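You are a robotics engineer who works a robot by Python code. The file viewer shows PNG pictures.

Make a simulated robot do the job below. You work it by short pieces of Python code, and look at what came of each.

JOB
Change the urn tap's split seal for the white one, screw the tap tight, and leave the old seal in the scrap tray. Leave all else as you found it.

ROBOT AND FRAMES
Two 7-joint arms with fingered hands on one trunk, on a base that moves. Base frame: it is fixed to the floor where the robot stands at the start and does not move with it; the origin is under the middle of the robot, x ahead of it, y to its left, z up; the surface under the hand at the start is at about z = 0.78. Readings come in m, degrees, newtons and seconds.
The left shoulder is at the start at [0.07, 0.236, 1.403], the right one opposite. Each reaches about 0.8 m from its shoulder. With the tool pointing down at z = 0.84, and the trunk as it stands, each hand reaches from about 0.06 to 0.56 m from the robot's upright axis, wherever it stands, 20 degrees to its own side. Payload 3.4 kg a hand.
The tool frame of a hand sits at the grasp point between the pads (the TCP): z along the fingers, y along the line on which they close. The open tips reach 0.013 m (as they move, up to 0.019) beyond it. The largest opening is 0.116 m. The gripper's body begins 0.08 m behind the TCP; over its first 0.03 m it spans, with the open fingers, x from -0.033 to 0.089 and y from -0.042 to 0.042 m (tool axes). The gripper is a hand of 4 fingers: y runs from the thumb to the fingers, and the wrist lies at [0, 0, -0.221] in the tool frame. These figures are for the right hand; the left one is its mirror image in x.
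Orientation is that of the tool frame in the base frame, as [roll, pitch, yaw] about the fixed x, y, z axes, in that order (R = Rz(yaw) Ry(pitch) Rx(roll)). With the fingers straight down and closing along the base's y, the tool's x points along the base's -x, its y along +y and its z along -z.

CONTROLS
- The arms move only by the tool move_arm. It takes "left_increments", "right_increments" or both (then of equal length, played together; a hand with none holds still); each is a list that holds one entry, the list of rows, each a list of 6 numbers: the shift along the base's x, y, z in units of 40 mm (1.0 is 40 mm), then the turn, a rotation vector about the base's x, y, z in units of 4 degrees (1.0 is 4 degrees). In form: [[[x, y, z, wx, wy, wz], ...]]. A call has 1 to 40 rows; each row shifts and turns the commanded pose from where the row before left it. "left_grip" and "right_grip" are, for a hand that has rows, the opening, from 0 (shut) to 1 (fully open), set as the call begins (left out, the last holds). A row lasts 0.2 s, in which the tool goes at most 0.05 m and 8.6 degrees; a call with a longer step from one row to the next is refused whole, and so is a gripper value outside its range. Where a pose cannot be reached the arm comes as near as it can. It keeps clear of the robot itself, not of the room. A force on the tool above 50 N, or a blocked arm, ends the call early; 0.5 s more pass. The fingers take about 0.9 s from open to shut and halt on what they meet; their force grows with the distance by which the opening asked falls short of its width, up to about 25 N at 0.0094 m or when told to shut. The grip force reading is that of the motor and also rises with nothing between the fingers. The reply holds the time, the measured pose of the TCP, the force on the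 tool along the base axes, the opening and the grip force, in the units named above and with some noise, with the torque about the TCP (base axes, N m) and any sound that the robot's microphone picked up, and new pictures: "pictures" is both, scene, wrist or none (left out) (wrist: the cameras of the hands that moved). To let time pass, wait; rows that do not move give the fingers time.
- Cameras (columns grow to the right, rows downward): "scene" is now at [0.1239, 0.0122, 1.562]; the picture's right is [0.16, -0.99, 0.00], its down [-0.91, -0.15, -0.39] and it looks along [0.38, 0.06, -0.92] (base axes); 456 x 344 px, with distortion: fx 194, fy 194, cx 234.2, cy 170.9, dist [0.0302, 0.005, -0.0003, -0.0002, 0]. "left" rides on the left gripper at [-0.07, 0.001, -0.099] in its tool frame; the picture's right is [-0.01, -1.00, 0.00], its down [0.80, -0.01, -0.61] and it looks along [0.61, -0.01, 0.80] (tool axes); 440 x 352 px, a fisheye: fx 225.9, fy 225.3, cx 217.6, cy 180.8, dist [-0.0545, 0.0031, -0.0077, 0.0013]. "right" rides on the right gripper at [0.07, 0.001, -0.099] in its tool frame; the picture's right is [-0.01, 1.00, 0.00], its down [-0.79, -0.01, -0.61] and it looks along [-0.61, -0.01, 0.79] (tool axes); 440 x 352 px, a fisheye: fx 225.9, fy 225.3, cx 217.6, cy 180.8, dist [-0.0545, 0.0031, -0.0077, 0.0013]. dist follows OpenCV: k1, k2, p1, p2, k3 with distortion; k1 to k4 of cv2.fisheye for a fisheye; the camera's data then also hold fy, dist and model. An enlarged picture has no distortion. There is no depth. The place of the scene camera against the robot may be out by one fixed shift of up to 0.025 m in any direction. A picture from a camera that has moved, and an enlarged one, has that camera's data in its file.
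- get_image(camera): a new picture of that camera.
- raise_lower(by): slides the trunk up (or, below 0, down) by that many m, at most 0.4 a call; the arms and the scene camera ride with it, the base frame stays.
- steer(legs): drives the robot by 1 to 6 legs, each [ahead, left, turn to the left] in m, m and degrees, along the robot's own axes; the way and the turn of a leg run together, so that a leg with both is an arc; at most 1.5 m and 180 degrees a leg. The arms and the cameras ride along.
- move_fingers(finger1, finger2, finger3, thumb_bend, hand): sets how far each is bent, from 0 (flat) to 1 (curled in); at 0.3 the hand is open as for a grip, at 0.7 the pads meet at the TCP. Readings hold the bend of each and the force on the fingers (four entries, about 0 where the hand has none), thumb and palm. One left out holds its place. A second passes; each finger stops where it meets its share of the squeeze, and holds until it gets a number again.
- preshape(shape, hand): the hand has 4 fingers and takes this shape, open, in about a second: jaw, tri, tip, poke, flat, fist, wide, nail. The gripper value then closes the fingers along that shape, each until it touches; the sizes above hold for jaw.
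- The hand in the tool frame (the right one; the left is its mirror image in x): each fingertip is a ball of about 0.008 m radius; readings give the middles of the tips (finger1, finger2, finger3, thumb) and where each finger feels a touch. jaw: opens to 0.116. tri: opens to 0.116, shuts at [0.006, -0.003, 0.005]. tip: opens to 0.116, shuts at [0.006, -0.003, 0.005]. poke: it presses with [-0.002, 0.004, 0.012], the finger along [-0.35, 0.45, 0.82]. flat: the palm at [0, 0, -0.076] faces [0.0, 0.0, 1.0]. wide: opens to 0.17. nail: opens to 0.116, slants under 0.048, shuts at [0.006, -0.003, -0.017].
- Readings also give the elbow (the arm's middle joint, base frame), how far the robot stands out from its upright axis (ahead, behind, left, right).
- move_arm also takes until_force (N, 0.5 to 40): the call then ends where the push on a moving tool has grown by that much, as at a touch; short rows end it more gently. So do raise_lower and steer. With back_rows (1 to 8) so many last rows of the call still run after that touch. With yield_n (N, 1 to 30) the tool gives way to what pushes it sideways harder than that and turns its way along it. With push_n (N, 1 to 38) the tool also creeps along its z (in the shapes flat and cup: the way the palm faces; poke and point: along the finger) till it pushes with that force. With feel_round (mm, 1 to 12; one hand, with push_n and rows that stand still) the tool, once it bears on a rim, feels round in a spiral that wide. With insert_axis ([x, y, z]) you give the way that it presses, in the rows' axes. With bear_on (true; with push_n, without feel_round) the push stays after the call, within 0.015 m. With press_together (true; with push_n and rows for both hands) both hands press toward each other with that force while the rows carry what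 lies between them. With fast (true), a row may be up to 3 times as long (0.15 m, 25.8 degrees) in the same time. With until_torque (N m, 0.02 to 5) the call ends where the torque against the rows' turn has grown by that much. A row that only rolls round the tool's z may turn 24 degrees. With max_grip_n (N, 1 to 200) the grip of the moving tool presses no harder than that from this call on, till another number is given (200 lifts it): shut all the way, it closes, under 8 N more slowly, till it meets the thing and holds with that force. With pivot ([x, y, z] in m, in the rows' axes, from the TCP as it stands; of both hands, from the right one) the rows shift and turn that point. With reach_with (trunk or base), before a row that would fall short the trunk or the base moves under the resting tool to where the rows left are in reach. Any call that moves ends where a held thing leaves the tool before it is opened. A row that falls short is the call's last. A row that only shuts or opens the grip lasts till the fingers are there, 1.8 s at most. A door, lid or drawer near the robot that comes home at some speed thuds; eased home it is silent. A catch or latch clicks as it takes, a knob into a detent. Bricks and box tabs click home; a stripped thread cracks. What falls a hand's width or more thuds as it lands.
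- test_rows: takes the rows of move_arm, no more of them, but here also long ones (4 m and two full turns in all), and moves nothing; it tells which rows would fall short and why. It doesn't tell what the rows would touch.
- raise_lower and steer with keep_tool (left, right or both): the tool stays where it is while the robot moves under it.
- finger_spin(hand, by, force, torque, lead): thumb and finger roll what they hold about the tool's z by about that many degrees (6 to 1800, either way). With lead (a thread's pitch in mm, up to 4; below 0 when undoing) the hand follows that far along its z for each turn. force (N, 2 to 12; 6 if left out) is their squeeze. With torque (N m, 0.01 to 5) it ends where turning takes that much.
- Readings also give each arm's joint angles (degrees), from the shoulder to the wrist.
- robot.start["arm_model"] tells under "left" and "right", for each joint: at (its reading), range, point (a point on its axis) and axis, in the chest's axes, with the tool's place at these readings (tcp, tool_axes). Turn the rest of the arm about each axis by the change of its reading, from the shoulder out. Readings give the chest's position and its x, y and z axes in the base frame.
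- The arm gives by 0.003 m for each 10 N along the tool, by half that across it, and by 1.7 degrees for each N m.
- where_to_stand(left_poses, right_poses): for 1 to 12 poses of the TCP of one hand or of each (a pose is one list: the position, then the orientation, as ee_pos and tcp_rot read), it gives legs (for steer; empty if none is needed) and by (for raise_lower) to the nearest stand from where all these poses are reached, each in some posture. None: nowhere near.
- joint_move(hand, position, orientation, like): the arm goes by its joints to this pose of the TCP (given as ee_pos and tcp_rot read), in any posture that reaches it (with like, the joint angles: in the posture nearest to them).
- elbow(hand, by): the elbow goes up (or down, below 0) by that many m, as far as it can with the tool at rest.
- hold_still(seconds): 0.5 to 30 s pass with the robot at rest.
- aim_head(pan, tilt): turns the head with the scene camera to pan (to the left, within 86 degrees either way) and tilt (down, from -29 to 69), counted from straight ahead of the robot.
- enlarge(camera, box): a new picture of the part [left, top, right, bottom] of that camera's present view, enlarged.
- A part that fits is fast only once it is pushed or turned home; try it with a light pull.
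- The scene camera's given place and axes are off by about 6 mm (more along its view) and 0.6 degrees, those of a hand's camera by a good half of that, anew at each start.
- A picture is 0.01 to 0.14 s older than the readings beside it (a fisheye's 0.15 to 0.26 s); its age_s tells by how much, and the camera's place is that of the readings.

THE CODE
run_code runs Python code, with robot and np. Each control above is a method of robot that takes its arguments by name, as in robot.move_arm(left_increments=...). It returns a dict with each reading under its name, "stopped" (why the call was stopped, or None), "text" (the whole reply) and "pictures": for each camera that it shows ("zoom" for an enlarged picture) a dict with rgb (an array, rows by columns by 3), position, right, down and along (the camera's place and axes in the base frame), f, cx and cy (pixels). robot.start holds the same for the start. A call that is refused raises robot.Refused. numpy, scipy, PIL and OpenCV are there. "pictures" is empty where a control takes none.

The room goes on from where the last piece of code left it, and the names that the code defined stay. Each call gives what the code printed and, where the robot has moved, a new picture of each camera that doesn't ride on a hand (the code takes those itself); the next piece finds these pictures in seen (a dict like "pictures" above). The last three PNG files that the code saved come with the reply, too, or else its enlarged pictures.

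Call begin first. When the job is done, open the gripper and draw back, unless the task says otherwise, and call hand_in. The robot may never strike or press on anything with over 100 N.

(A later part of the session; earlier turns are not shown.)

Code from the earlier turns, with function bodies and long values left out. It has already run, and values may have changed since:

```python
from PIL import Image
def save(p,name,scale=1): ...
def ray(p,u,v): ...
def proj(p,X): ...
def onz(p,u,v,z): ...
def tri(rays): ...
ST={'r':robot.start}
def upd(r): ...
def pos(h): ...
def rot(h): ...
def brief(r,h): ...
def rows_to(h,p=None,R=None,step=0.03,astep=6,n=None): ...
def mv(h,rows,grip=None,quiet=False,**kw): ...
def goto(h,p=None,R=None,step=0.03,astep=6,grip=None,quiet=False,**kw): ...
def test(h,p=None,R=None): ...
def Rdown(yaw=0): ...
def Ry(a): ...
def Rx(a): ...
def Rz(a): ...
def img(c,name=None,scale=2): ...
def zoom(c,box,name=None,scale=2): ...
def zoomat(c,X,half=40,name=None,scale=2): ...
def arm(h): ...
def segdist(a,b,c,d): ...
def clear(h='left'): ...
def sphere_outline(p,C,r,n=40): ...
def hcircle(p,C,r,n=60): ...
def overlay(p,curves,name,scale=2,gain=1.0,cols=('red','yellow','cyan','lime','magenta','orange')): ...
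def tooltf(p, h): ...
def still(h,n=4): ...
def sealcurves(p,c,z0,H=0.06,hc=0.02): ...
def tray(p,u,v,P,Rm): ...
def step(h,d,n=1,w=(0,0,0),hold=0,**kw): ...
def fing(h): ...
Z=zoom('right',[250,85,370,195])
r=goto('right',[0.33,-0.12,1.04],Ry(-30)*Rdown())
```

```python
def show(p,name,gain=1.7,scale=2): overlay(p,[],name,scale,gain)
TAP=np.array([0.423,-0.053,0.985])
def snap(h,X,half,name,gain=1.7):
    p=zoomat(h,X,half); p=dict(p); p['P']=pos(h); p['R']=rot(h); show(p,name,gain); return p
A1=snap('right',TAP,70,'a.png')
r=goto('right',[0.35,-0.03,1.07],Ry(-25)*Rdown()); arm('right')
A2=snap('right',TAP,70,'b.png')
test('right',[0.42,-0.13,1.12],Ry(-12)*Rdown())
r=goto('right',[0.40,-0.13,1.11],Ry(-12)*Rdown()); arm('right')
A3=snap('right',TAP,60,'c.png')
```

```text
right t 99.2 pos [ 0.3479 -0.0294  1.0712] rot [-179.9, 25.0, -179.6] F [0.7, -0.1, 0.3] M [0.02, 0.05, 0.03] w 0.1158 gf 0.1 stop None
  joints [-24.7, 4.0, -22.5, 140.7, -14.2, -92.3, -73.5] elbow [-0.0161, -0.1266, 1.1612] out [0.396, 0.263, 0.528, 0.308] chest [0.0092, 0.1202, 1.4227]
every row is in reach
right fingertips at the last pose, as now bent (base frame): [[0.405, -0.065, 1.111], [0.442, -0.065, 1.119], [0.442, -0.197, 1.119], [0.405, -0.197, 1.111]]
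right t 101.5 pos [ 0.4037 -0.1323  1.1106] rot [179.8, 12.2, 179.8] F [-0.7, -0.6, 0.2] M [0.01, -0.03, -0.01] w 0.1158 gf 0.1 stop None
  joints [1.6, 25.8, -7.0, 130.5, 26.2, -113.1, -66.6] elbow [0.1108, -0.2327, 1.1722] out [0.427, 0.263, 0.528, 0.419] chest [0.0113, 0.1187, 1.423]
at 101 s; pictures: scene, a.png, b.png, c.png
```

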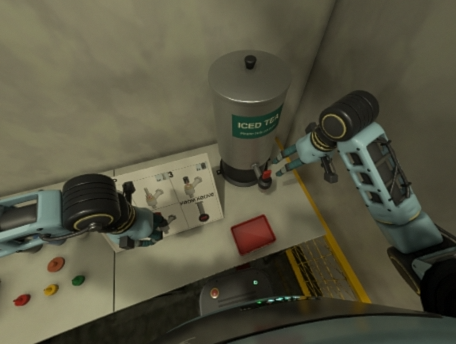

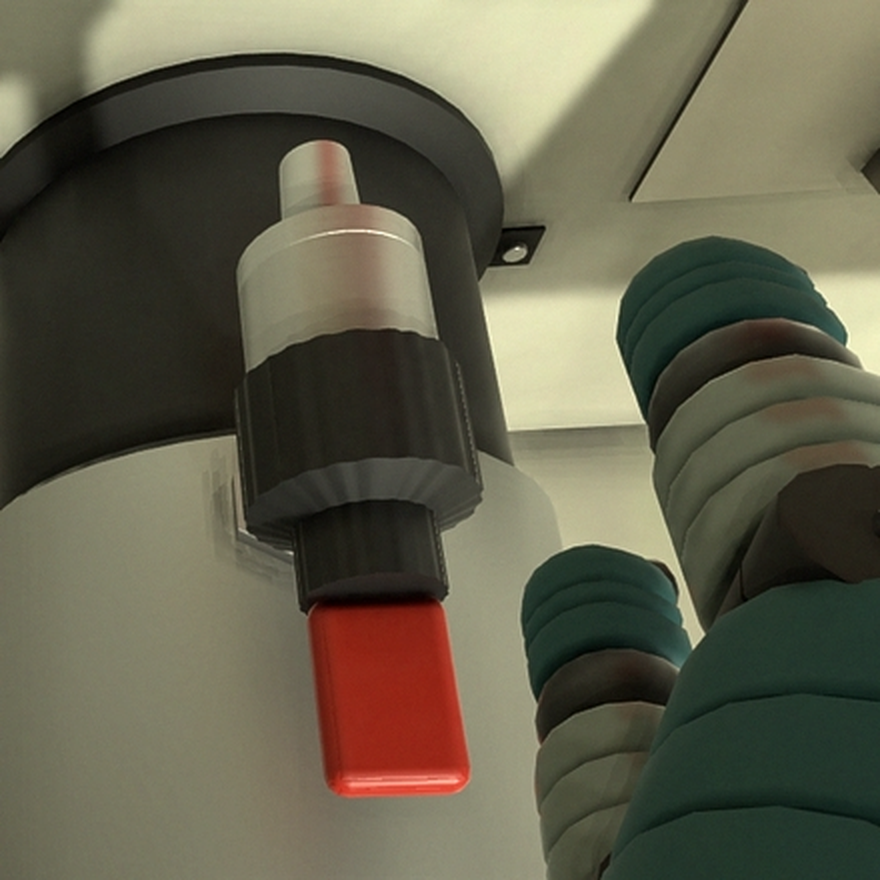

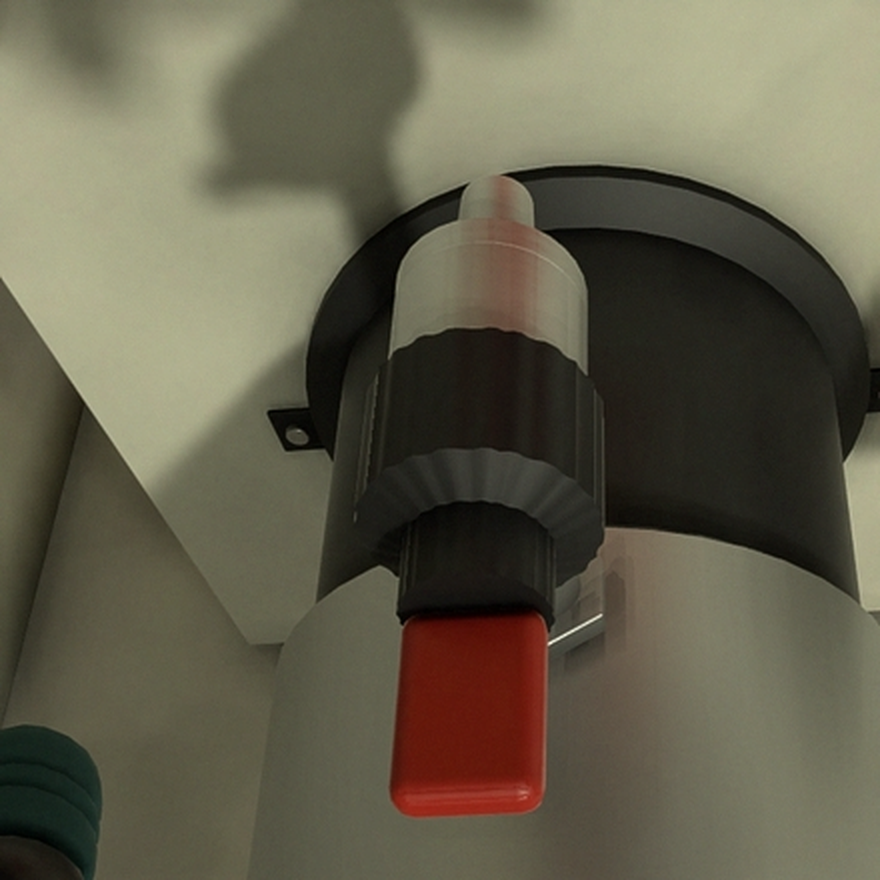

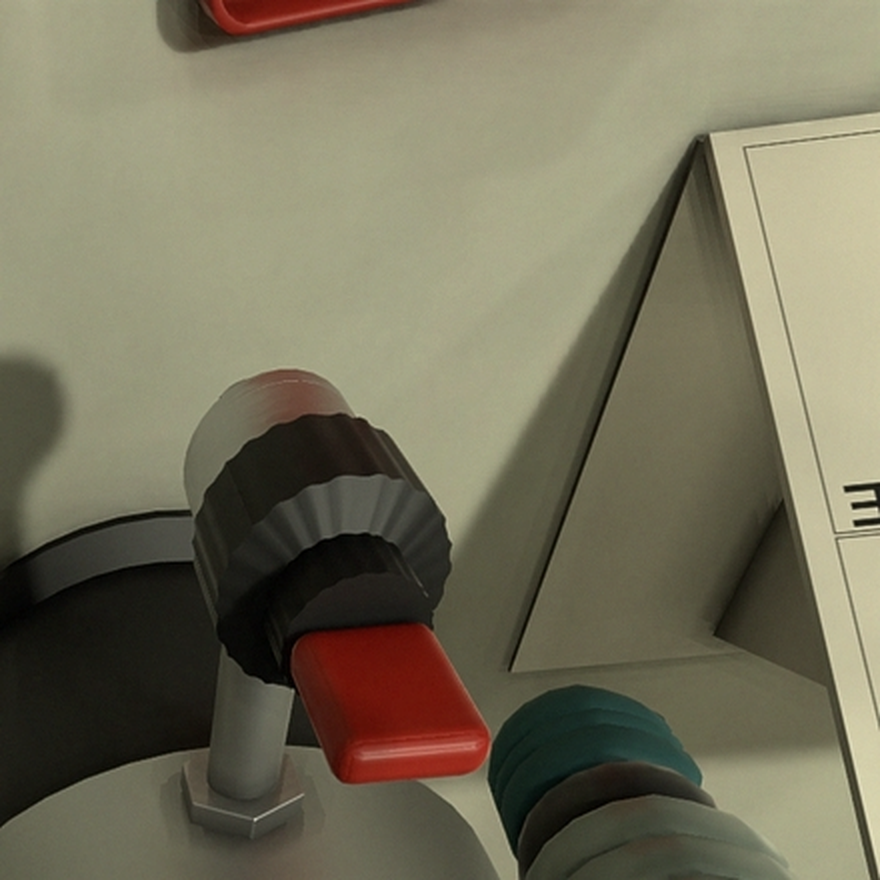

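```python
from scipy.optimize import least_squares
def px(u,v): return ((u+0.5)/2-0.5,(v+0.5)/2-0.5)
def fit_rings(data,x0,radii):
    # data: list of (ring index, picture, points); radii: ring index -> radius index
    nz=len(radii); 
    def res(x):
        out=[]
        for k,p,pts in data:
            z=x[2+k]; r=x[2+nz+radii[k]]
            for uv in pts:
                o,d=ray(p,*px(*uv)); X=o+d*(z-o[2])/d[2]; v=X[:2]-x[:2]; n=v/np.linalg.norm(v)
                e=np.linalg.norm(v)-r
                t=np.array([-n[1],n[0],0]); m=np.cross(t,d); m/=np.linalg.norm(m)
                out.append(e*abs(m[:2]@n))
        return np.array(out)
    s=least_squares(res,x0,x_scale=0.001); return s.x,np.sqrt(np.mean(s.fun**2))
data=[(0,A1,[(237,392),(300,342),(385,329),(458,358)]),(0,A2,[(378,368),(430,338),(490,328),(560,348),(603,400)]),(0,A3,[(194,535),(235,458),(300,420),(345,415),(385,433)]),
(1,A1,[(246,530),(290,485),(380,458),(450,465),(482,495)]),(1,A2,[(357,520),(400,468),(480,448),(560,470),(604,530)]),(1,A3,[(218,620),(250,530),(330,478),(400,480),(450,560),(240,668)]),
(2,A1,[(300,605),(380,572),(447,595)]),(2,A2,[(398,615),(480,562),(553,620)]),(2,A3,[(285,645),(330,590),(390,572),(432,615)])]
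x,e=fit_rings(data,[0.423,-0.053,0.96,0.99,1.01,0.025,0.015],[0,0,1]); print(x,e)
print('handle',tri([ray(A1,*px(398,786)),ray(A2,*px(467,803)),ray(A3,*px(415,762))]))
print('nut corner',onz(A3,*px(253,824),0.965))
overlay(A3,[hcircle(A3,[x[0],x[1],x[2]],x[5]),hcircle(A3,[x[0],x[1],x[3]],x[5]),hcircle(A3,[x[0],x[1],x[4]],x[6])],'a.png',2,1.7)
r=goto('right',[0.36,-0.15,1.09],Ry(-12)*Rdown()); arm('right')
r=mv('right',[[0]*6]*6,grip=0.28)
Zr=zoom('right',[160,100,280,220]); P=pos('right');Rm=rot('right')
overlay(Zr,[sphere_outline(Zr,P+Rm.apply(t),0.008) for t in ST['r']['right_fingertips']],'b.png',2,1.8); print(ST['r']['right_fingertips'])
```

```text
[ 0.4263 -0.0521  0.9635  0.9922  1.0105  0.0235  0.0143] 0.0006904531331070382
handle (array([ 0.4264, -0.0519,  1.0481]), [0.0005951819866361956, 0.0005862940697120365, 0.00041268265784671714])
nut corner [ 0.5114 -0.0453  0.965 ]
right t 103.1 pos [ 0.3594 -0.1523  1.0888] rot [-179.7, 12.1, 179.9] F [-0.1, -0.3, -0.9] M [0.0, 0.03, 0.03] w 0.1158 gf 0.1 stop None
  joints [-12.1, 35.7, -2.7, 137.6, 31.7, -104.7, -62.2] elbow [0.0542, -0.2765, 1.1985] out [0.396, 0.263, 0.528, 0.467] chest [0.0111, 0.1184, 1.4229]
right t 105.9 pos [ 0.3592 -0.1523  1.0888] rot [-179.7, 12.1, 179.9] F [-0.6, 0.0, 0.1] M [0.01, -0.01, 0.01] w 0.0314 gf 0.1 stop None
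[[0.0194, 0.0248, 0.0051], [-0.0189, 0.0237, 0.0052], [-0.0188, -0.0237, 0.0051], [0.0189, -0.0241, 0.0058]]
at 106 s; pictures: scene, a.png, b.png
```

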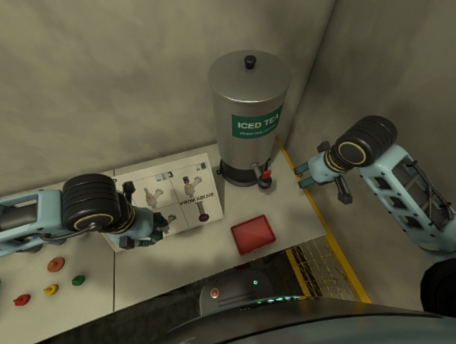

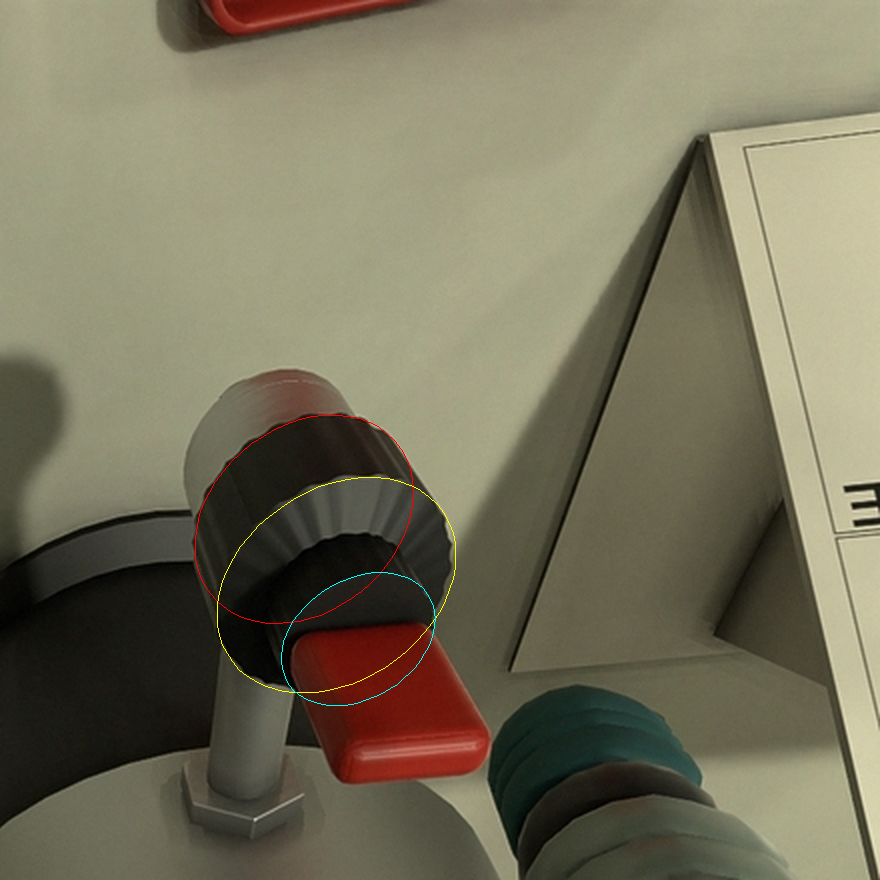

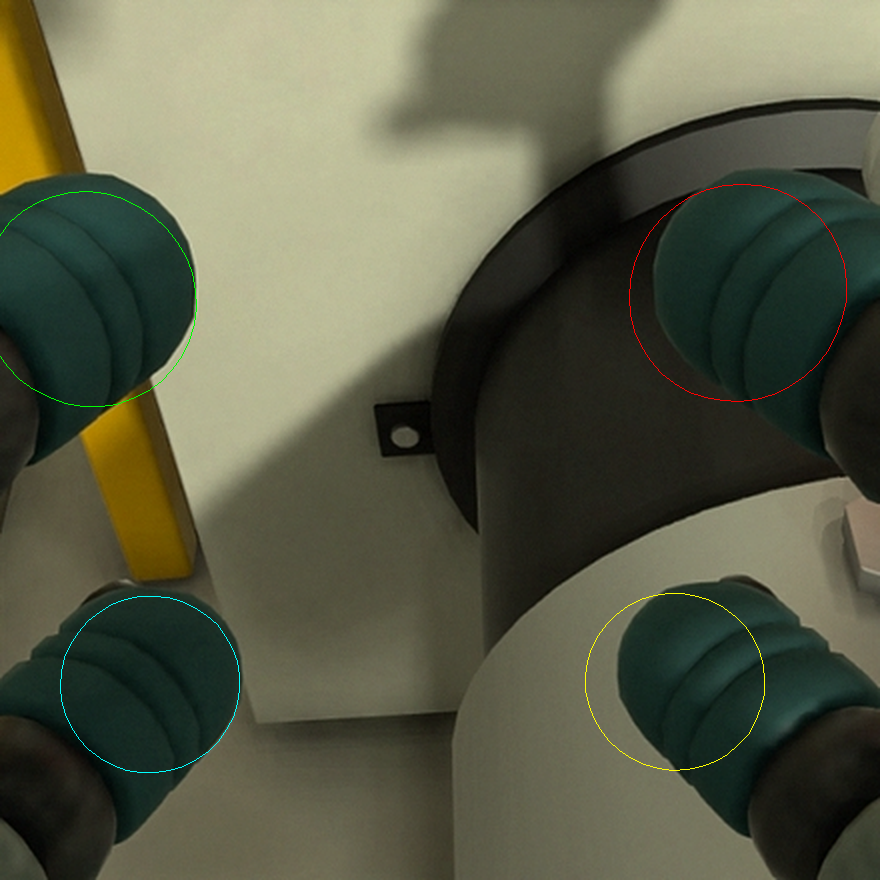

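```python
for a,b in [((196,288),(241,672)),((654,280),(618,668))]:
    o1,d1=tray(Zr,*px(*a),P,Rm); o2,d2=tray(Zr,*px(*b),P,Rm)
    print(tri([(o1,d1),(o2+np.array([0.038,0,0]),d2)]))
r=mv('right',[[0]*6]*6,grip=0.75)
test('right',[0.426,-0.052,1.09],Rdown())
r=goto('right',[0.40,-0.10,1.09],Rdown(),step=0.015); arm('right')
r=goto('right',[0.426,-0.052,1.085],Rdown(),step=0.015); arm('right')
print([l for l in r['text'].split('\n') if not l.startswith(('left_','right_'))])
A4=snap('right',TAP,60,'a.png')
R5=img('right','b.png')
```

```text
(array([ 0.0198, -0.0158,  0.006 ]), [0.00019573229012272825, 0.00019573229012273088])
(array([0.0204, 0.0186, 0.0056]), [1.1847194837367904e-05, 1.1847194837370505e-05])
right t 107.7 pos [ 0.3591 -0.1523  1.0888] rot [-179.7, 12.1, 179.9] F [-0.6, 0.2, -0.5] M [0.01, 0.0, -0.04] w 0.0876 gf 0.2 stop None
every row is in reach
right fingertips at the last pose, as now bent (base frame): [[0.407, 0.004, 1.085], [0.445, 0.004, 1.085], [0.445, -0.1, 1.085], [0.407, -0.099, 1.085]]
right t 110.0 pos [ 0.4009 -0.0968  1.0887] rot [179.7, -0.1, -180.0] F [0.4, -0.5, -0.5] M [0.02, 0.0, 0.0] w 0.0876 gf 0.0 stop None
  joints [19.1, 38.7, -29.2, 119.3, 46.5, -110.8, -47.3] elbow [0.171, -0.2779, 1.2211] out [0.445, 0.263, 0.528, 0.471] chest [0.0116, 0.1184, 1.4234]
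right t 111.5 pos [ 0.4265 -0.0525  1.0851] rot [-179.8, -0.2, 180.0] F [-1.0, 0.0, -0.4] M [0.0, 0.03, -0.01] w 0.0876 gf 0.1 stop None
  joints [34.9, 38.2, -46.9, 111.8, 52.4, -105.0, -38.3] elbow [0.2213, -0.274, 1.2495] out [0.47, 0.263, 0.528, 0.463] chest [0.0105, 0.1179, 1.4219]
['t: 111.5', "right joints allow a turn about the tool's z of: [220.0, -140.0]", 'trunk travel left (down, up): [-0.929, 0.011]', 'robot x, y, heading: [0.0096, 0.1177, -0.5]', 'stands out: [0.47, 0.263, 0.528, 0.463]', 'chest position: [0.0105, 0.1179, 1.4219]', 'chest axes: [[1.0, -0.0067, -0.0022], [0.0067, 1.0, -0.0002], [0.0022, 0.0002, 1.0]]', 'head pan, tilt: [-12.1, 60.1]']
at 111 s; pictures: scene, a.png, b.png
```

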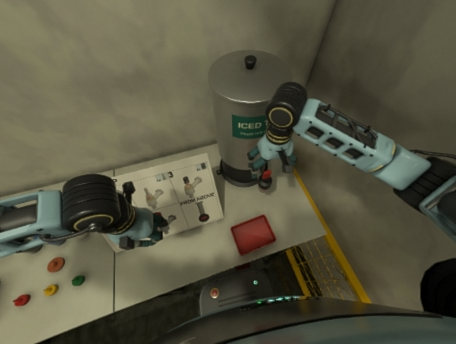

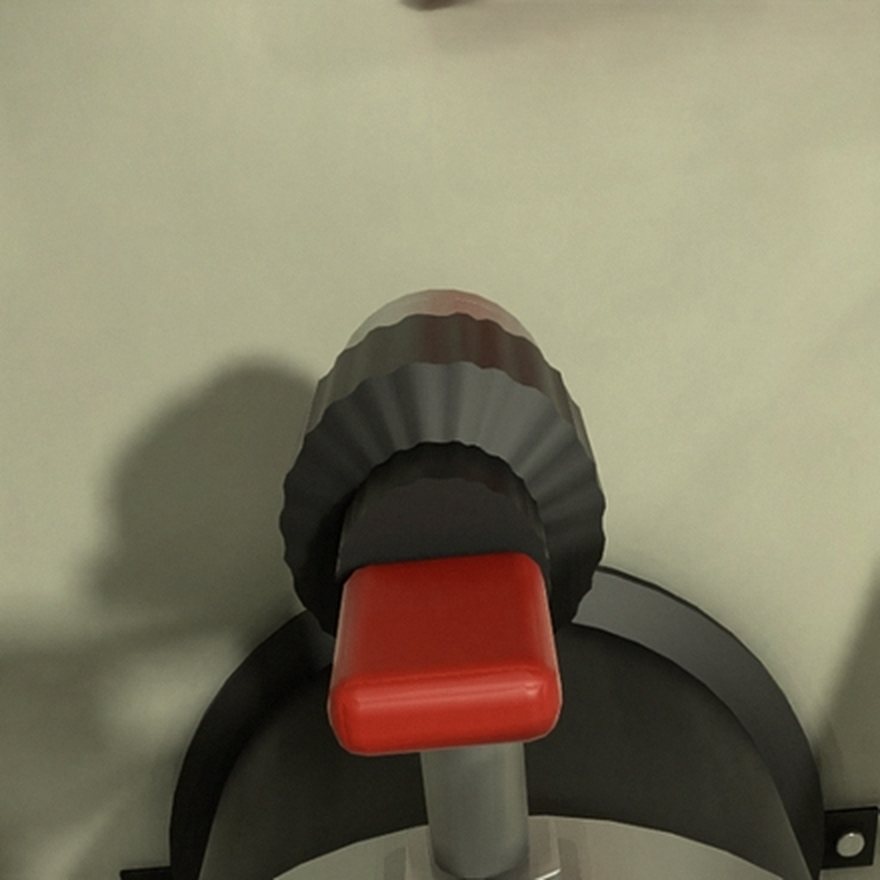

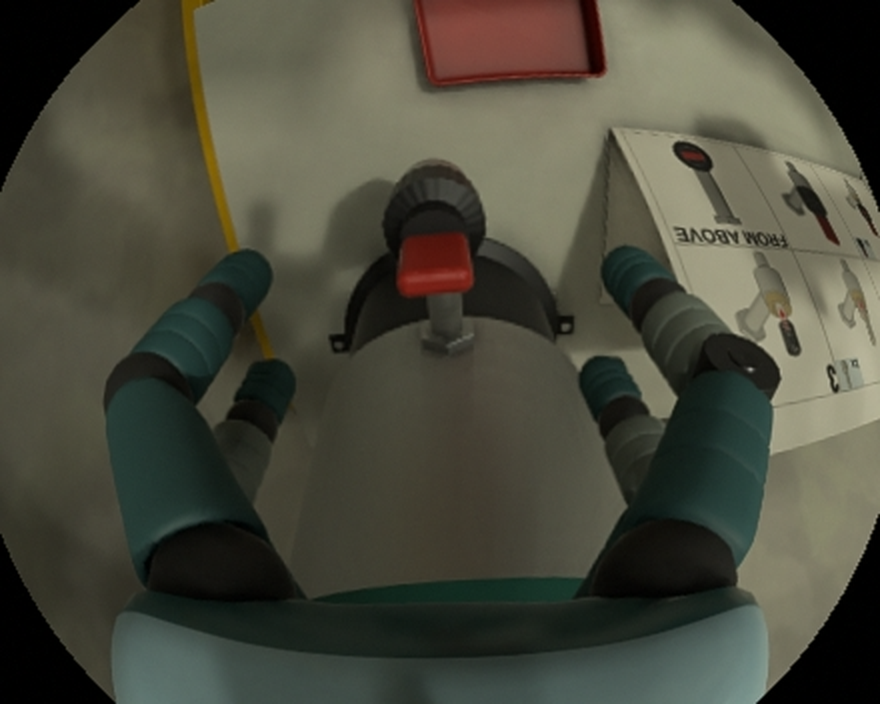

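```python
AX=np.array([0.4272,-0.0534])
r=mv('right',[[0]*6]*4,grip=0.62)
r=goto('right',[*AX,1.03],Rdown(),step=0.012,until_force=5); arm('right')
r=goto('right',[*AX,0.987],Rdown(),step=0.008,until_force=4); arm('right')
B1=zoom('right',[120,70,320,270]); show(B1,'a.png')
r=mv('right',[[0]*6]*6,grip=0,max_grip_n=7); fing('right'); print(r.get('right_mean force'))
B2=zoom('right',[120,70,320,270]); show(B2,'b.png')
Z=zoomat('scene',TAP,30); show(Z,'c.png',1.4)
```

```text
right t 113.0 pos [ 0.427  -0.052   1.0854] rot [-179.9, -0.2, -179.9] F [0.1, 0.9, 0.6] M [0.03, 0.03, 0.0] w 0.0719 gf 0.1 stop None
right t 115.7 pos [ 0.4237 -0.0546  1.0303] rot [-179.9, -0.2, 180.0] F [0.4, -0.1, -0.5] M [0.0, -0.01, -0.01] w 0.0719 gf 0.0 stop None
  joints [30.9, 38.0, -50.2, 106.7, 47.7, -96.9, -40.8] elbow [0.2095, -0.2732, 1.2368] out [0.469, 0.263, 0.528, 0.463] chest [0.0105, 0.1179, 1.4219]
right t 118.2 pos [ 0.4267 -0.0525  0.987 ] rot [-179.7, 0.2, -179.9] F [-0.3, 0.4, 0.2] M [0.02, 0.0, -0.02] w 0.0719 gf 0.0 stop None
  joints [29.1, 36.2, -52.7, 100.6, 44.1, -90.8, -42.8] elbow [0.2045, -0.264, 1.2274] out [0.471, 0.263, 0.528, 0.455] chest [0.0104, 0.118, 1.4219]
right t 121.5 pos [ 0.4267 -0.0527  0.9869] rot [-179.7, 0.1, -179.9] F [0.0, 0.4, -0.4] M [0.02, 0.02, 0.02] w 0.0279 gf 5.0 stop None
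  tips [[0.0192, 0.0228, 0.0044], [-0.0192, 0.0202, 0.0048], [-0.0189, -0.0217, 0.0042], [0.0192, -0.0208, 0.0041]] ff [4.3, 3.9, 3.8, 0.0, 4.1, 0.1] [('right_touch', [[0.0143, 0.0178, 0.0046], [-0.0142, 0.017, 0.0046], [-0.0146, -0.0179, 0.0038], [0.0161, -0.0168, 0.0041]])]
[-0.29, -0.14, 0.09]
at 122 s; pictures: scene, a.png, b.png, c.png
```

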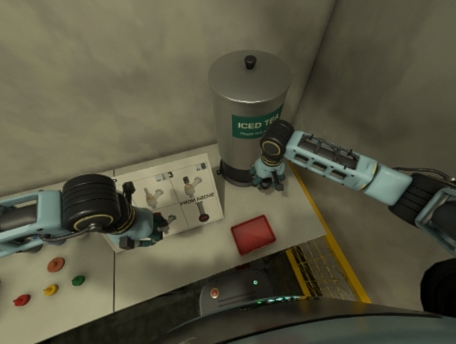

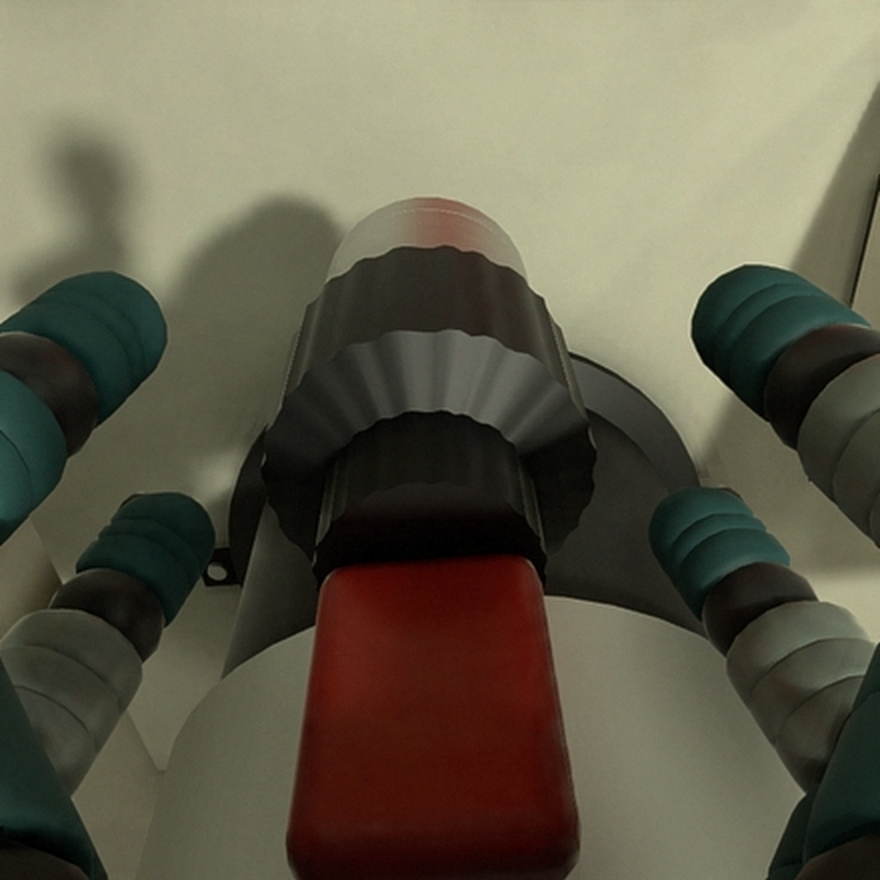

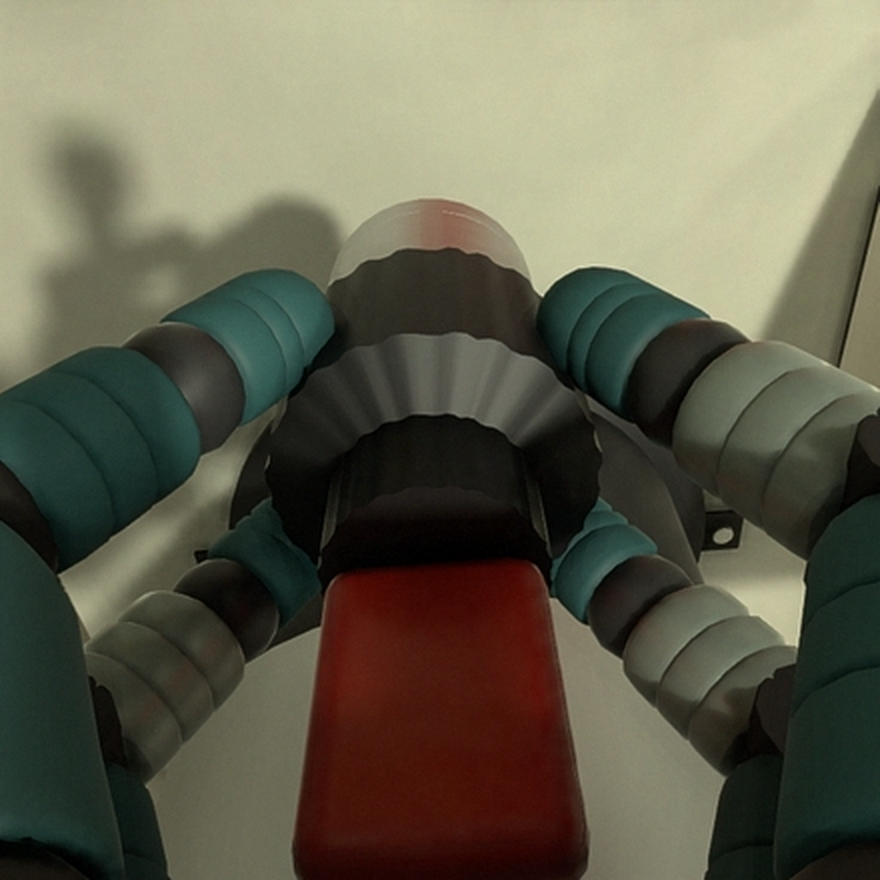

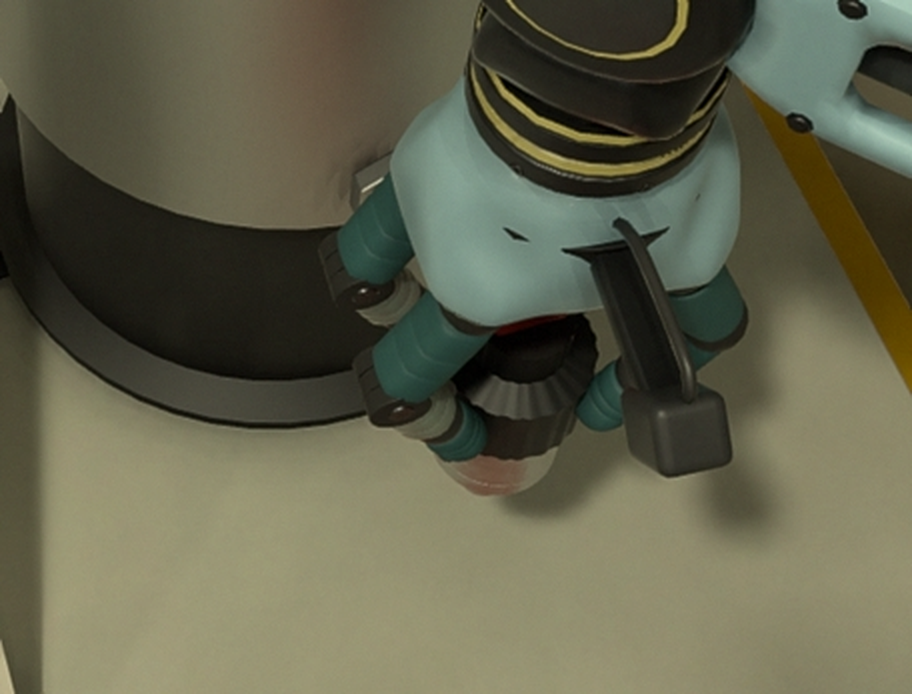

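```python
def extra(r): print('  ',[l for l in r['text'].split('\n') if not l.startswith(('left_','right_','t:','trunk','robot x','stands','chest','head'))])
r=mv('right',[[0]*6]*4,grip=0,max_grip_n=200); fing('right')
for i in range(3):
    r=step('right',[0,0,0],2,w=(0,0,10),until_torque=2.5); extra(r)
fing('right')
B3=zoom('right',[120,70,320,270]); show(B3,'a.png')
```

```text
right t 122.9 pos [ 0.4283 -0.0549  0.9877] rot [-179.9, 0.1, -179.8] F [-0.8, -0.8, -0.2] M [0.0, 0.02, 0.14] w 0.027 gf 24.8 stop None
  tips [[0.0192, 0.0195, 0.0038], [-0.0195, 0.0202, 0.0046], [-0.0193, -0.0189, 0.0044], [0.0184, -0.0192, 0.0038]] ff [22.8, 22.8, 21.6, 0.0, 23.0, 0.0] [('right_touch', [[0.0148, 0.0167, 0.0042], [-0.015, 0.0168, 0.0036], [-0.0151, -0.0163, 0.0035], [0.0164, -0.0148, 0.0042]])]
right t 124.0 pos [ 0.4287 -0.0544  0.9878] rot [-179.9, -0.1, -170.5] F [-1.5, 0.1, -1.7] M [0.03, -0.03, -0.37] w 0.0264 gf 25.4 stop None
   ["right joints allow a turn about the tool's z of: [250.0, -130.0]"]
right t 125.0 pos [ 0.4287 -0.0544  0.9879] rot [-180.0, 0.0, -160.4] F [-1.9, -0.1, -1.9] M [-0.02, 0.0, -0.26] w 0.0264 gf 25.1 stop None
   ["right joints allow a turn about the tool's z of: [260.0, -120.0]"]
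right t 126.1 pos [ 0.4286 -0.0521  0.988 ] rot [179.9, -0.1, -149.8] F [-0.5, -0.7, -2.3] M [0.04, -0.04, -0.07] w 0.0264 gf 25.3 stop None
   ["right joints allow a turn about the tool's z of: [270.0, -110.0]"]
  tips [[0.0192, 0.0195, 0.0038], [-0.0198, 0.018, 0.0046], [-0.0193, -0.0189, 0.0044], [0.0195, -0.0191, 0.0041]] ff [23.5, 26.2, 22.0, 0.0, 27.0, 0.1] [('right_touch', [[0.0148, 0.0171, 0.004], [-0.0149, 0.0151, 0.0037], [-0.0152, -0.0159, 0.004], [0.0166, -0.0148, 0.0036]])]
at 126 s; pictures: scene, a.png
```

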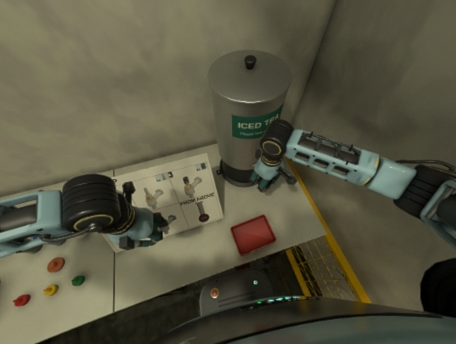

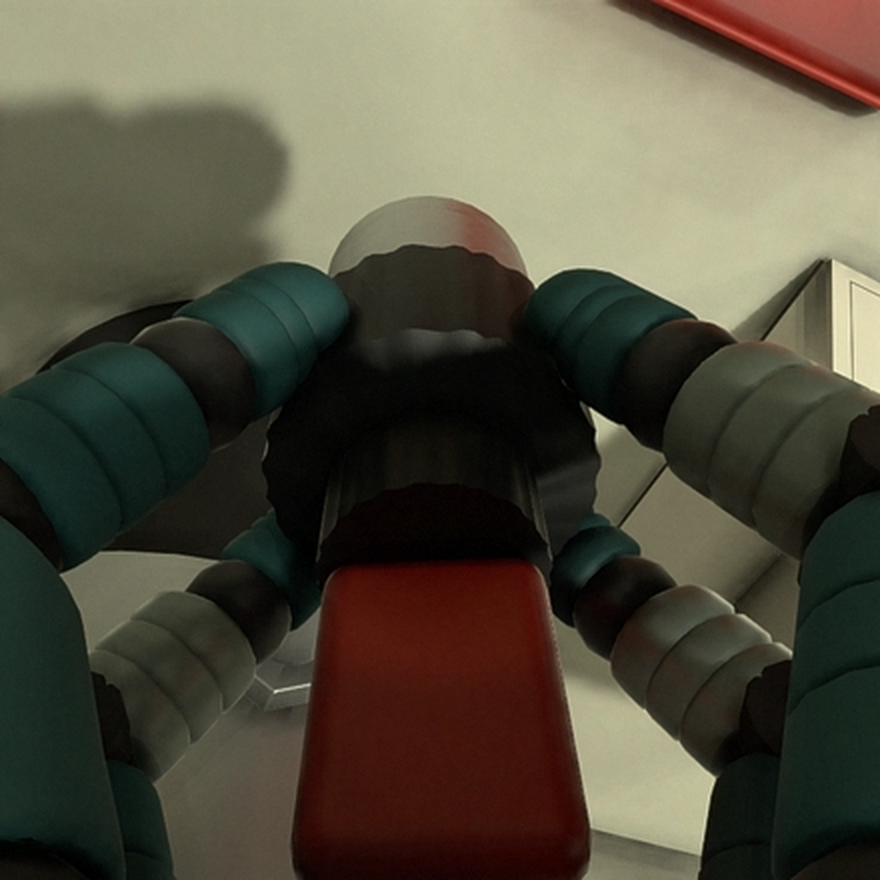

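```python
for i in range(4):
    r=step('right',[0,0,0.0002],3,w=(0,0,20),until_torque=1.5); extra(r)
    if r['stopped']: break
fing('right'); arm('right')
B3=zoom('right',[120,70,320,270]); show(B3,'a.png')
Z=zoomat('scene',TAP,30); show(Z,'c.png',1.4)
```

```text
right t 127.4 pos [ 0.4283 -0.0522  0.9882] rot [-180.0, 0.0, -129.9] F [-2.0, -2.0, -1.2] M [-0.02, -0.01, -0.04] w 0.0265 gf 25.5 stop None
   ["right joints allow a turn about the tool's z of: [290.0, -90.0]"]
right t 128.7 pos [ 0.4282 -0.0521  0.9883] rot [179.8, 0.1, -110.1] F [-2.1, -1.7, -1.0] M [-0.05, -0.02, -0.05] w 0.0266 gf 25.3 stop None
   ["right joints allow a turn about the tool's z of: [320.0, -70.0]"]
right t 130.0 pos [ 0.4282 -0.0521  0.9884] rot [179.6, 0.1, -89.6] F [-5.1, -1.5, -1.7] M [0.02, -0.01, -0.04] w 0.0265 gf 25.2 stop None
   ["right joints allow a turn about the tool's z of: [340.0, -50.0]"]
right t 131.3 pos [ 0.4277 -0.0525  0.9874] rot [179.8, 0.2, -69.7] F [-4.1, -0.8, -3.3] M [0.0, -0.01, -0.02] w 0.0265 gf 25.4 stop None
   ["right joints allow a turn about the tool's z of: [360.0, -30.0]"]
  tips [[0.0192, 0.0195, 0.0038], [-0.0193, 0.0188, 0.0036], [-0.0193, -0.0189, 0.0044], [0.0183, -0.0193, 0.0039]] ff [25.7, 28.6, 26.0, 0.0, 27.9, 0.0] [('right_touch', [[0.014, 0.0168, 0.004], [-0.0156, 0.0155, 0.0038], [-0.0152, -0.0162, 0.0044], [0.0162, -0.0161, 0.0034]])]
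  joints [43.4, 42.0, -70.9, 100.3, 54.8, -82.3, -145.7] elbow [0.2352, -0.2836, 1.2696] out [0.486, 0.263, 0.527, 0.471] chest [0.0101, 0.118, 1.4221]
at 131 s; pictures: scene, a.png, c.png
```

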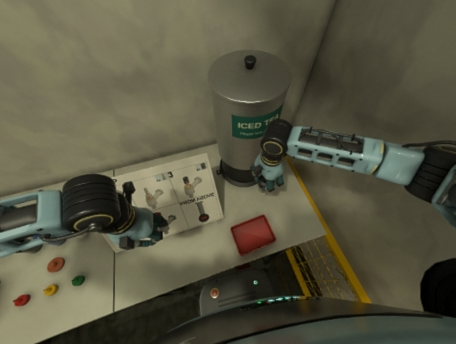

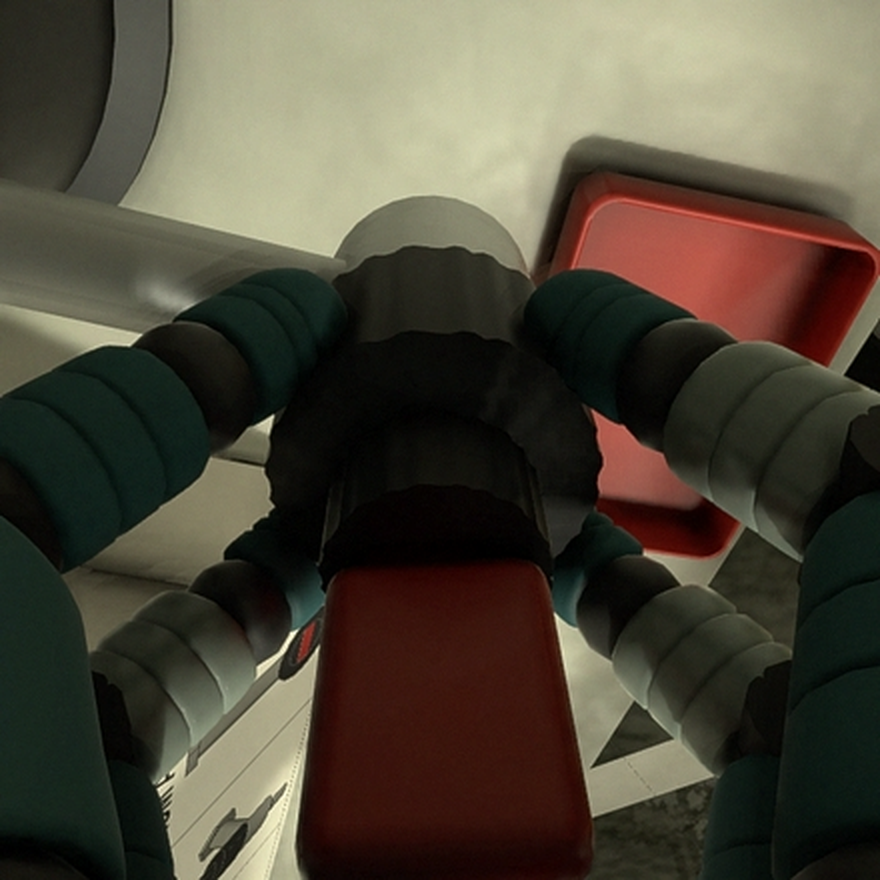

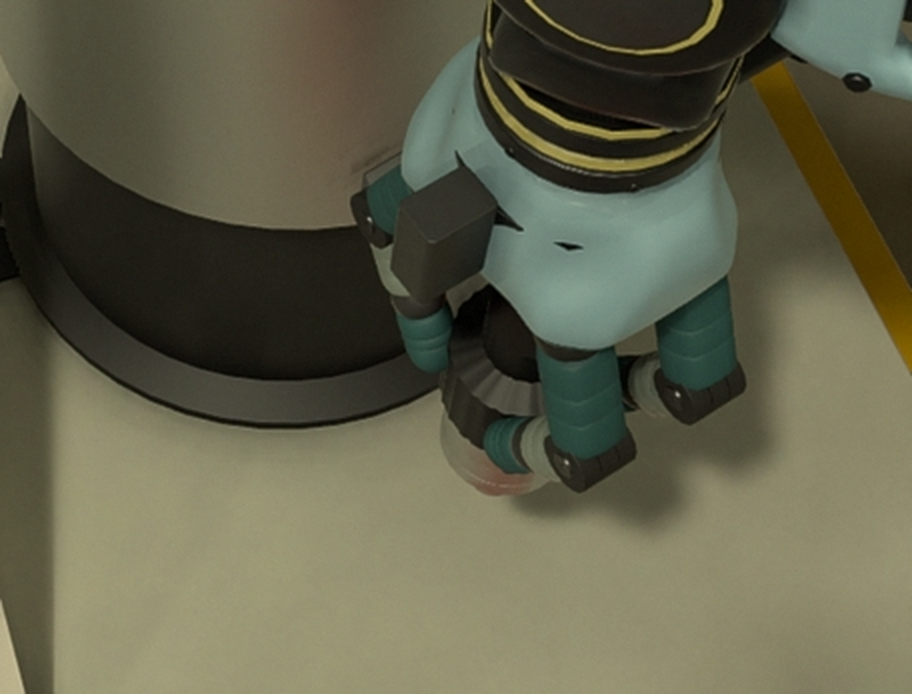

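```python
def yaw(h):
    x=rot(h).apply([-1,0,0]); return float(np.degrees(np.arctan2(x[1],x[0])))
r=mv('right',[[0]*6]*5,grip=0.45); fing('right')
r=step('right',[-0.0007,0,0],14,w=(0,0,-110),until_force=4); 
if not r['stopped']: r=step('right',[0,0,0],12,w=(0,0,-90),until_force=4)
print(yaw('right')); arm('right'); fing('right')
B3=zoom('right',[120,70,320,270]); show(B3,'a.png')
Z=zoomat('scene',TAP,30); show(Z,'c.png',1.4)
```

```text
right t 134.8 pos [ 0.4275 -0.0527  0.9856] rot [179.8, 0.1, -69.7] F [-0.3, 0.4, 0.8] M [0.0, 0.01, 0.0] w 0.0524 gf 0.1 stop None
  tips [[0.0187, 0.0353, 0.0049], [-0.0187, 0.0351, 0.0041], [-0.019, -0.0344, 0.0039], [0.0178, -0.0335, 0.0028]] ff [0.0, 0.0, 0.1, 0.1, 0.0, 0.0] []
right t 138.2 pos [ 0.4276 -0.0537  0.9895] rot [179.9, 0.0, -179.9] F [0.6, -0.5, -0.1] M [0.0, 0.0, 0.0] w 0.0524 gf 0.2 stop None
right t 141.2 pos [ 0.4267 -0.0532  0.9904] rot [-180.0, 0.1, 90.0] F [-0.9, 0.0, 0.2] M [-0.01, -0.02, 0.0] w 0.0524 gf 0.1 stop None
-90.00000000000001
  joints [16.7, 25.2, -34.8, 100.9, 30.3, -99.6, 36.2] elbow [0.1704, -0.2222, 1.1833] out [0.486, 0.263, 0.528, 0.411] chest [0.0106, 0.1201, 1.4217]
  tips [[0.0187, 0.0353, 0.0049], [-0.0187, 0.0351, 0.0041], [-0.019, -0.0344, 0.0039], [0.0178, -0.0335, 0.0028]] ff [0.1, 0.0, 0.1, 0.1, 0.1, 0.0] []
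at 141 s; pictures: scene, a.png, c.png
```

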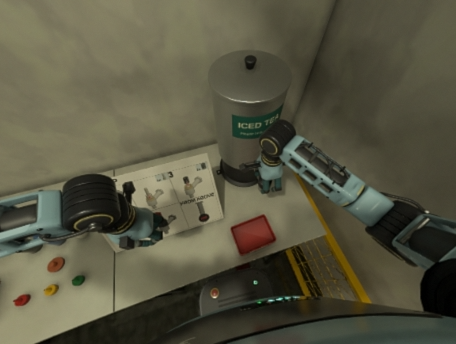

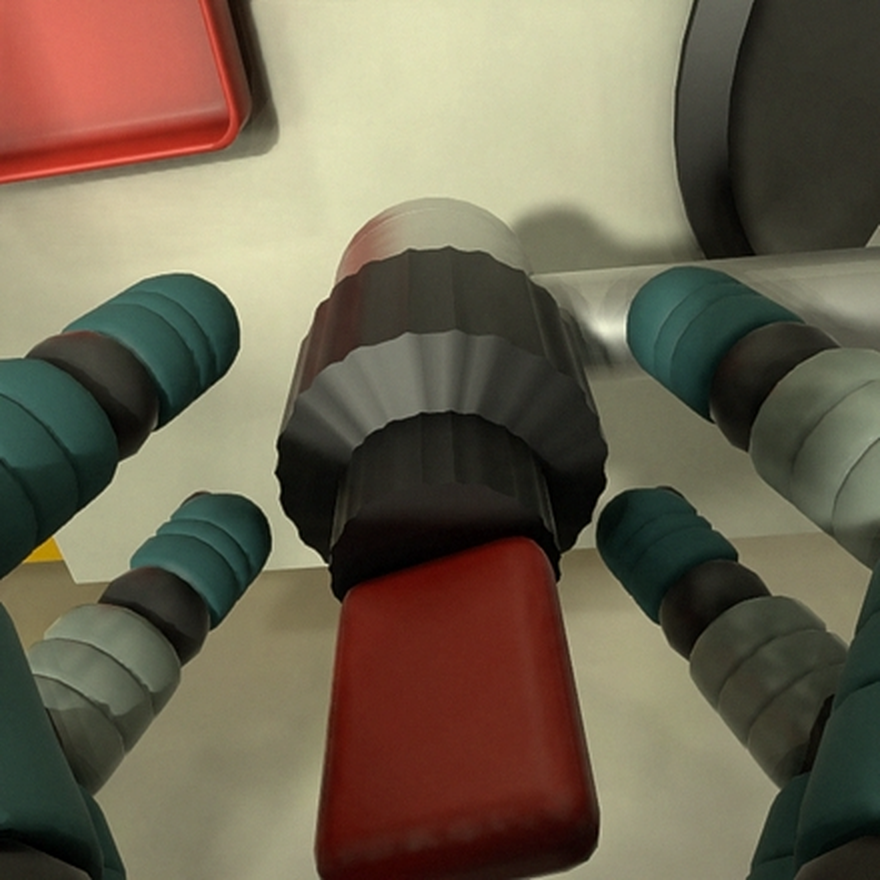

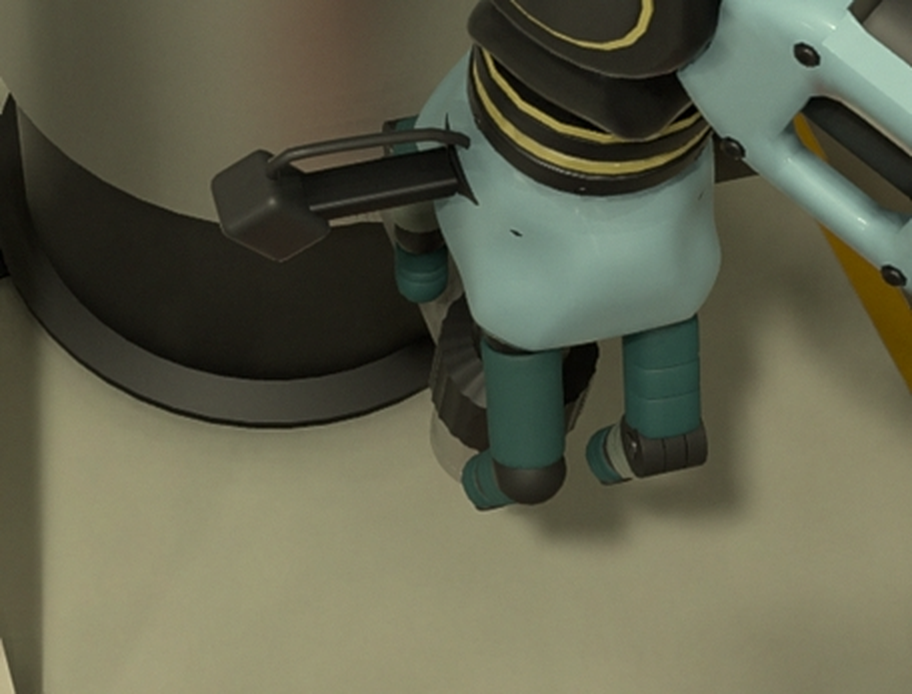

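```python
r=step('right',[0.0006,0,-0.001],1,hold=1)
r=mv('right',[[0]*6]*4,grip=0,max_grip_n=20); fing('right')
r=step('right',[0,0,0.0008],1,hold=3); print(r.get('right_mean force'))
turned=110
for i in range(10):
    fz=r['right_mean force'][2]
    dz=0.0002+(0.0003 if fz>-2 else 0)
    r=step('right',[0,0,dz],3,w=(0,0,20),hold=3,until_torque=1.0); turned+=20; print('   turned',turned,r.get('right_mean force'),[l for l in r['text'].split('\n') if 'sound' in l or 'hear' in l])
    if r['stopped']: break
fing('right'); arm('right')
B3=zoom('right',[120,70,320,270]); show(B3,'a.png')
```

```text
right t 141.8 pos [ 0.4271 -0.0519  0.989 ] rot [-179.9, 0.0, 90.2] F [0.5, 0.2, 0.0] M [0.0, -0.03, 0.0] w 0.0524 gf 0.1 stop None
right t 143.9 pos [ 0.4285 -0.0529  0.9875] rot [-179.9, 0.2, 90.0] F [1.7, 0.8, -0.4] M [-0.01, -0.07, -0.08] w 0.0282 gf 20.5 stop None
  tips [[0.0186, 0.0195, 0.0039], [-0.019, 0.0211, 0.0042], [-0.0189, -0.0212, 0.0034], [0.0196, -0.0188, 0.0022]] ff [19.6, 18.3, 19.1, 0.0, 16.2, 0.1] [('right_touch', [[0.0163, 0.0156, 0.0038], [-0.0143, 0.0187, 0.0042], [-0.0157, -0.0173, 0.0043], [0.0155, -0.0156, 0.0024]])]
right t 145.4 pos [ 0.4286 -0.053   0.9878] rot [-179.9, 0.2, 90.0] F [-0.4, 0.7, -0.9] M [-0.04, -0.05, -0.03] w 0.0279 gf 19.6 stop None
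[0.62, 1.08, 0.05]
right t 147.2 pos [ 0.4275 -0.0521  0.988 ] rot [-179.9, 0.2, 110.2] F [1.2, 4.0, -5.2] M [0.03, -0.02, -0.06] w 0.0275 gf 19.6 stop None
   turned 130 [0.8, 3.89, -5.49] []
right t 149.1 pos [ 0.4274 -0.052   0.9882] rot [-179.9, 0.2, 130.5] F [-3.2, 2.2, -6.4] M [0.0, 0.0, -0.05] w 0.0278 gf 19.9 stop None
   turned 150 [-2.15, 2.91, -5.73] []
right t 151.0 pos [ 0.427  -0.052   0.9883] rot [-179.8, 0.2, 150.1] F [-2.8, 0.4, -5.4] M [0.01, 0.01, -0.05] w 0.0273 gf 20.4 stop None
   turned 170 [-3.33, 0.84, -5.6] []
right t 152.9 pos [ 0.4269 -0.0518  0.9882] rot [180.0, 0.0, 170.0] F [-2.5, -0.7, -6.2] M [-0.02, -0.01, -0.04] w 0.0273 gf 20.5 stop None
   turned 190 [-1.77, 0.55, -6.34] []
right t 154.8 pos [ 0.4267 -0.0521  0.9884] rot [180.0, 0.1, -169.7] F [-4.9, -0.6, -6.7] M [0.0, 0.03, -0.02] w 0.0273 gf 19.8 stop None
   turned 210 [-4.5, -0.39, -6.82] []
right t 156.7 pos [ 0.4261 -0.0524  0.9883] rot [179.9, 0.0, -149.9] F [-1.9, -0.2, -7.7] M [0.01, 0.02, -0.02] w 0.0273 gf 19.9 stop None
   turned 230 [-2.66, -0.75, -6.58] []
right t 158.6 pos [ 0.4262 -0.0527  0.9884] rot [180.0, 0.0, -129.7] F [-3.0, -1.3, -4.9] M [-0.01, 0.0, -0.06] w 0.0273 gf 20.3 stop None
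   turned 250 [-2.51, -1.71, -6.02] []
right t 160.5 pos [ 0.426  -0.0535  0.9892] rot [179.7, 0.2, -109.8] F [-1.8, -0.1, -6.0] M [0.01, -0.05, -0.03] w 0.0275 gf 19.8 stop None
   turned 270 [-1.9, -0.37, -6.2] []
right t 162.4 pos [ 0.4262 -0.0536  0.9894] rot [179.8, 0.1, -89.6] F [-2.0, -1.8, -8.6] M [-0.01, 0.0, -0.01] w 0.0275 gf 20.1 stop None
   turned 290 [-2.02, -2.23, -7.96] []
right t 164.3 pos [ 0.4278 -0.0522  0.989 ] rot [179.8, 0.6, -69.9] F [-3.1, -3.1, -6.8] M [-0.03, -0.04, -0.02] w 0.0275 gf 19.9 stop None
   turned 310 [-2.47, -2.6, -6.16] []
  tips [[0.0186, 0.0195, 0.0039], [-0.0186, 0.0211, 0.0043], [-0.0189, -0.0212, 0.0034], [0.0196, -0.0188, 0.0022]] ff [22.2, 20.0, 21.3, 0.1, 19.0, 0.0] [('right_touch', [[0.0162, 0.0152, 0.0046], [-0.0149, 0.018, 0.0041], [-0.0163, -0.0168, 0.0033], [0.015, -0.0153, 0.0026]])]
  joints [43.3, 42.4, -70.6, 100.7, 55.1, -82.3, -145.8] elbow [0.2299, -0.2851, 1.2695] out [0.487, 0.263, 0.527, 0.474] chest [0.0116, 0.1175, 1.422]
at 164 s; pictures: scene, a.png
```

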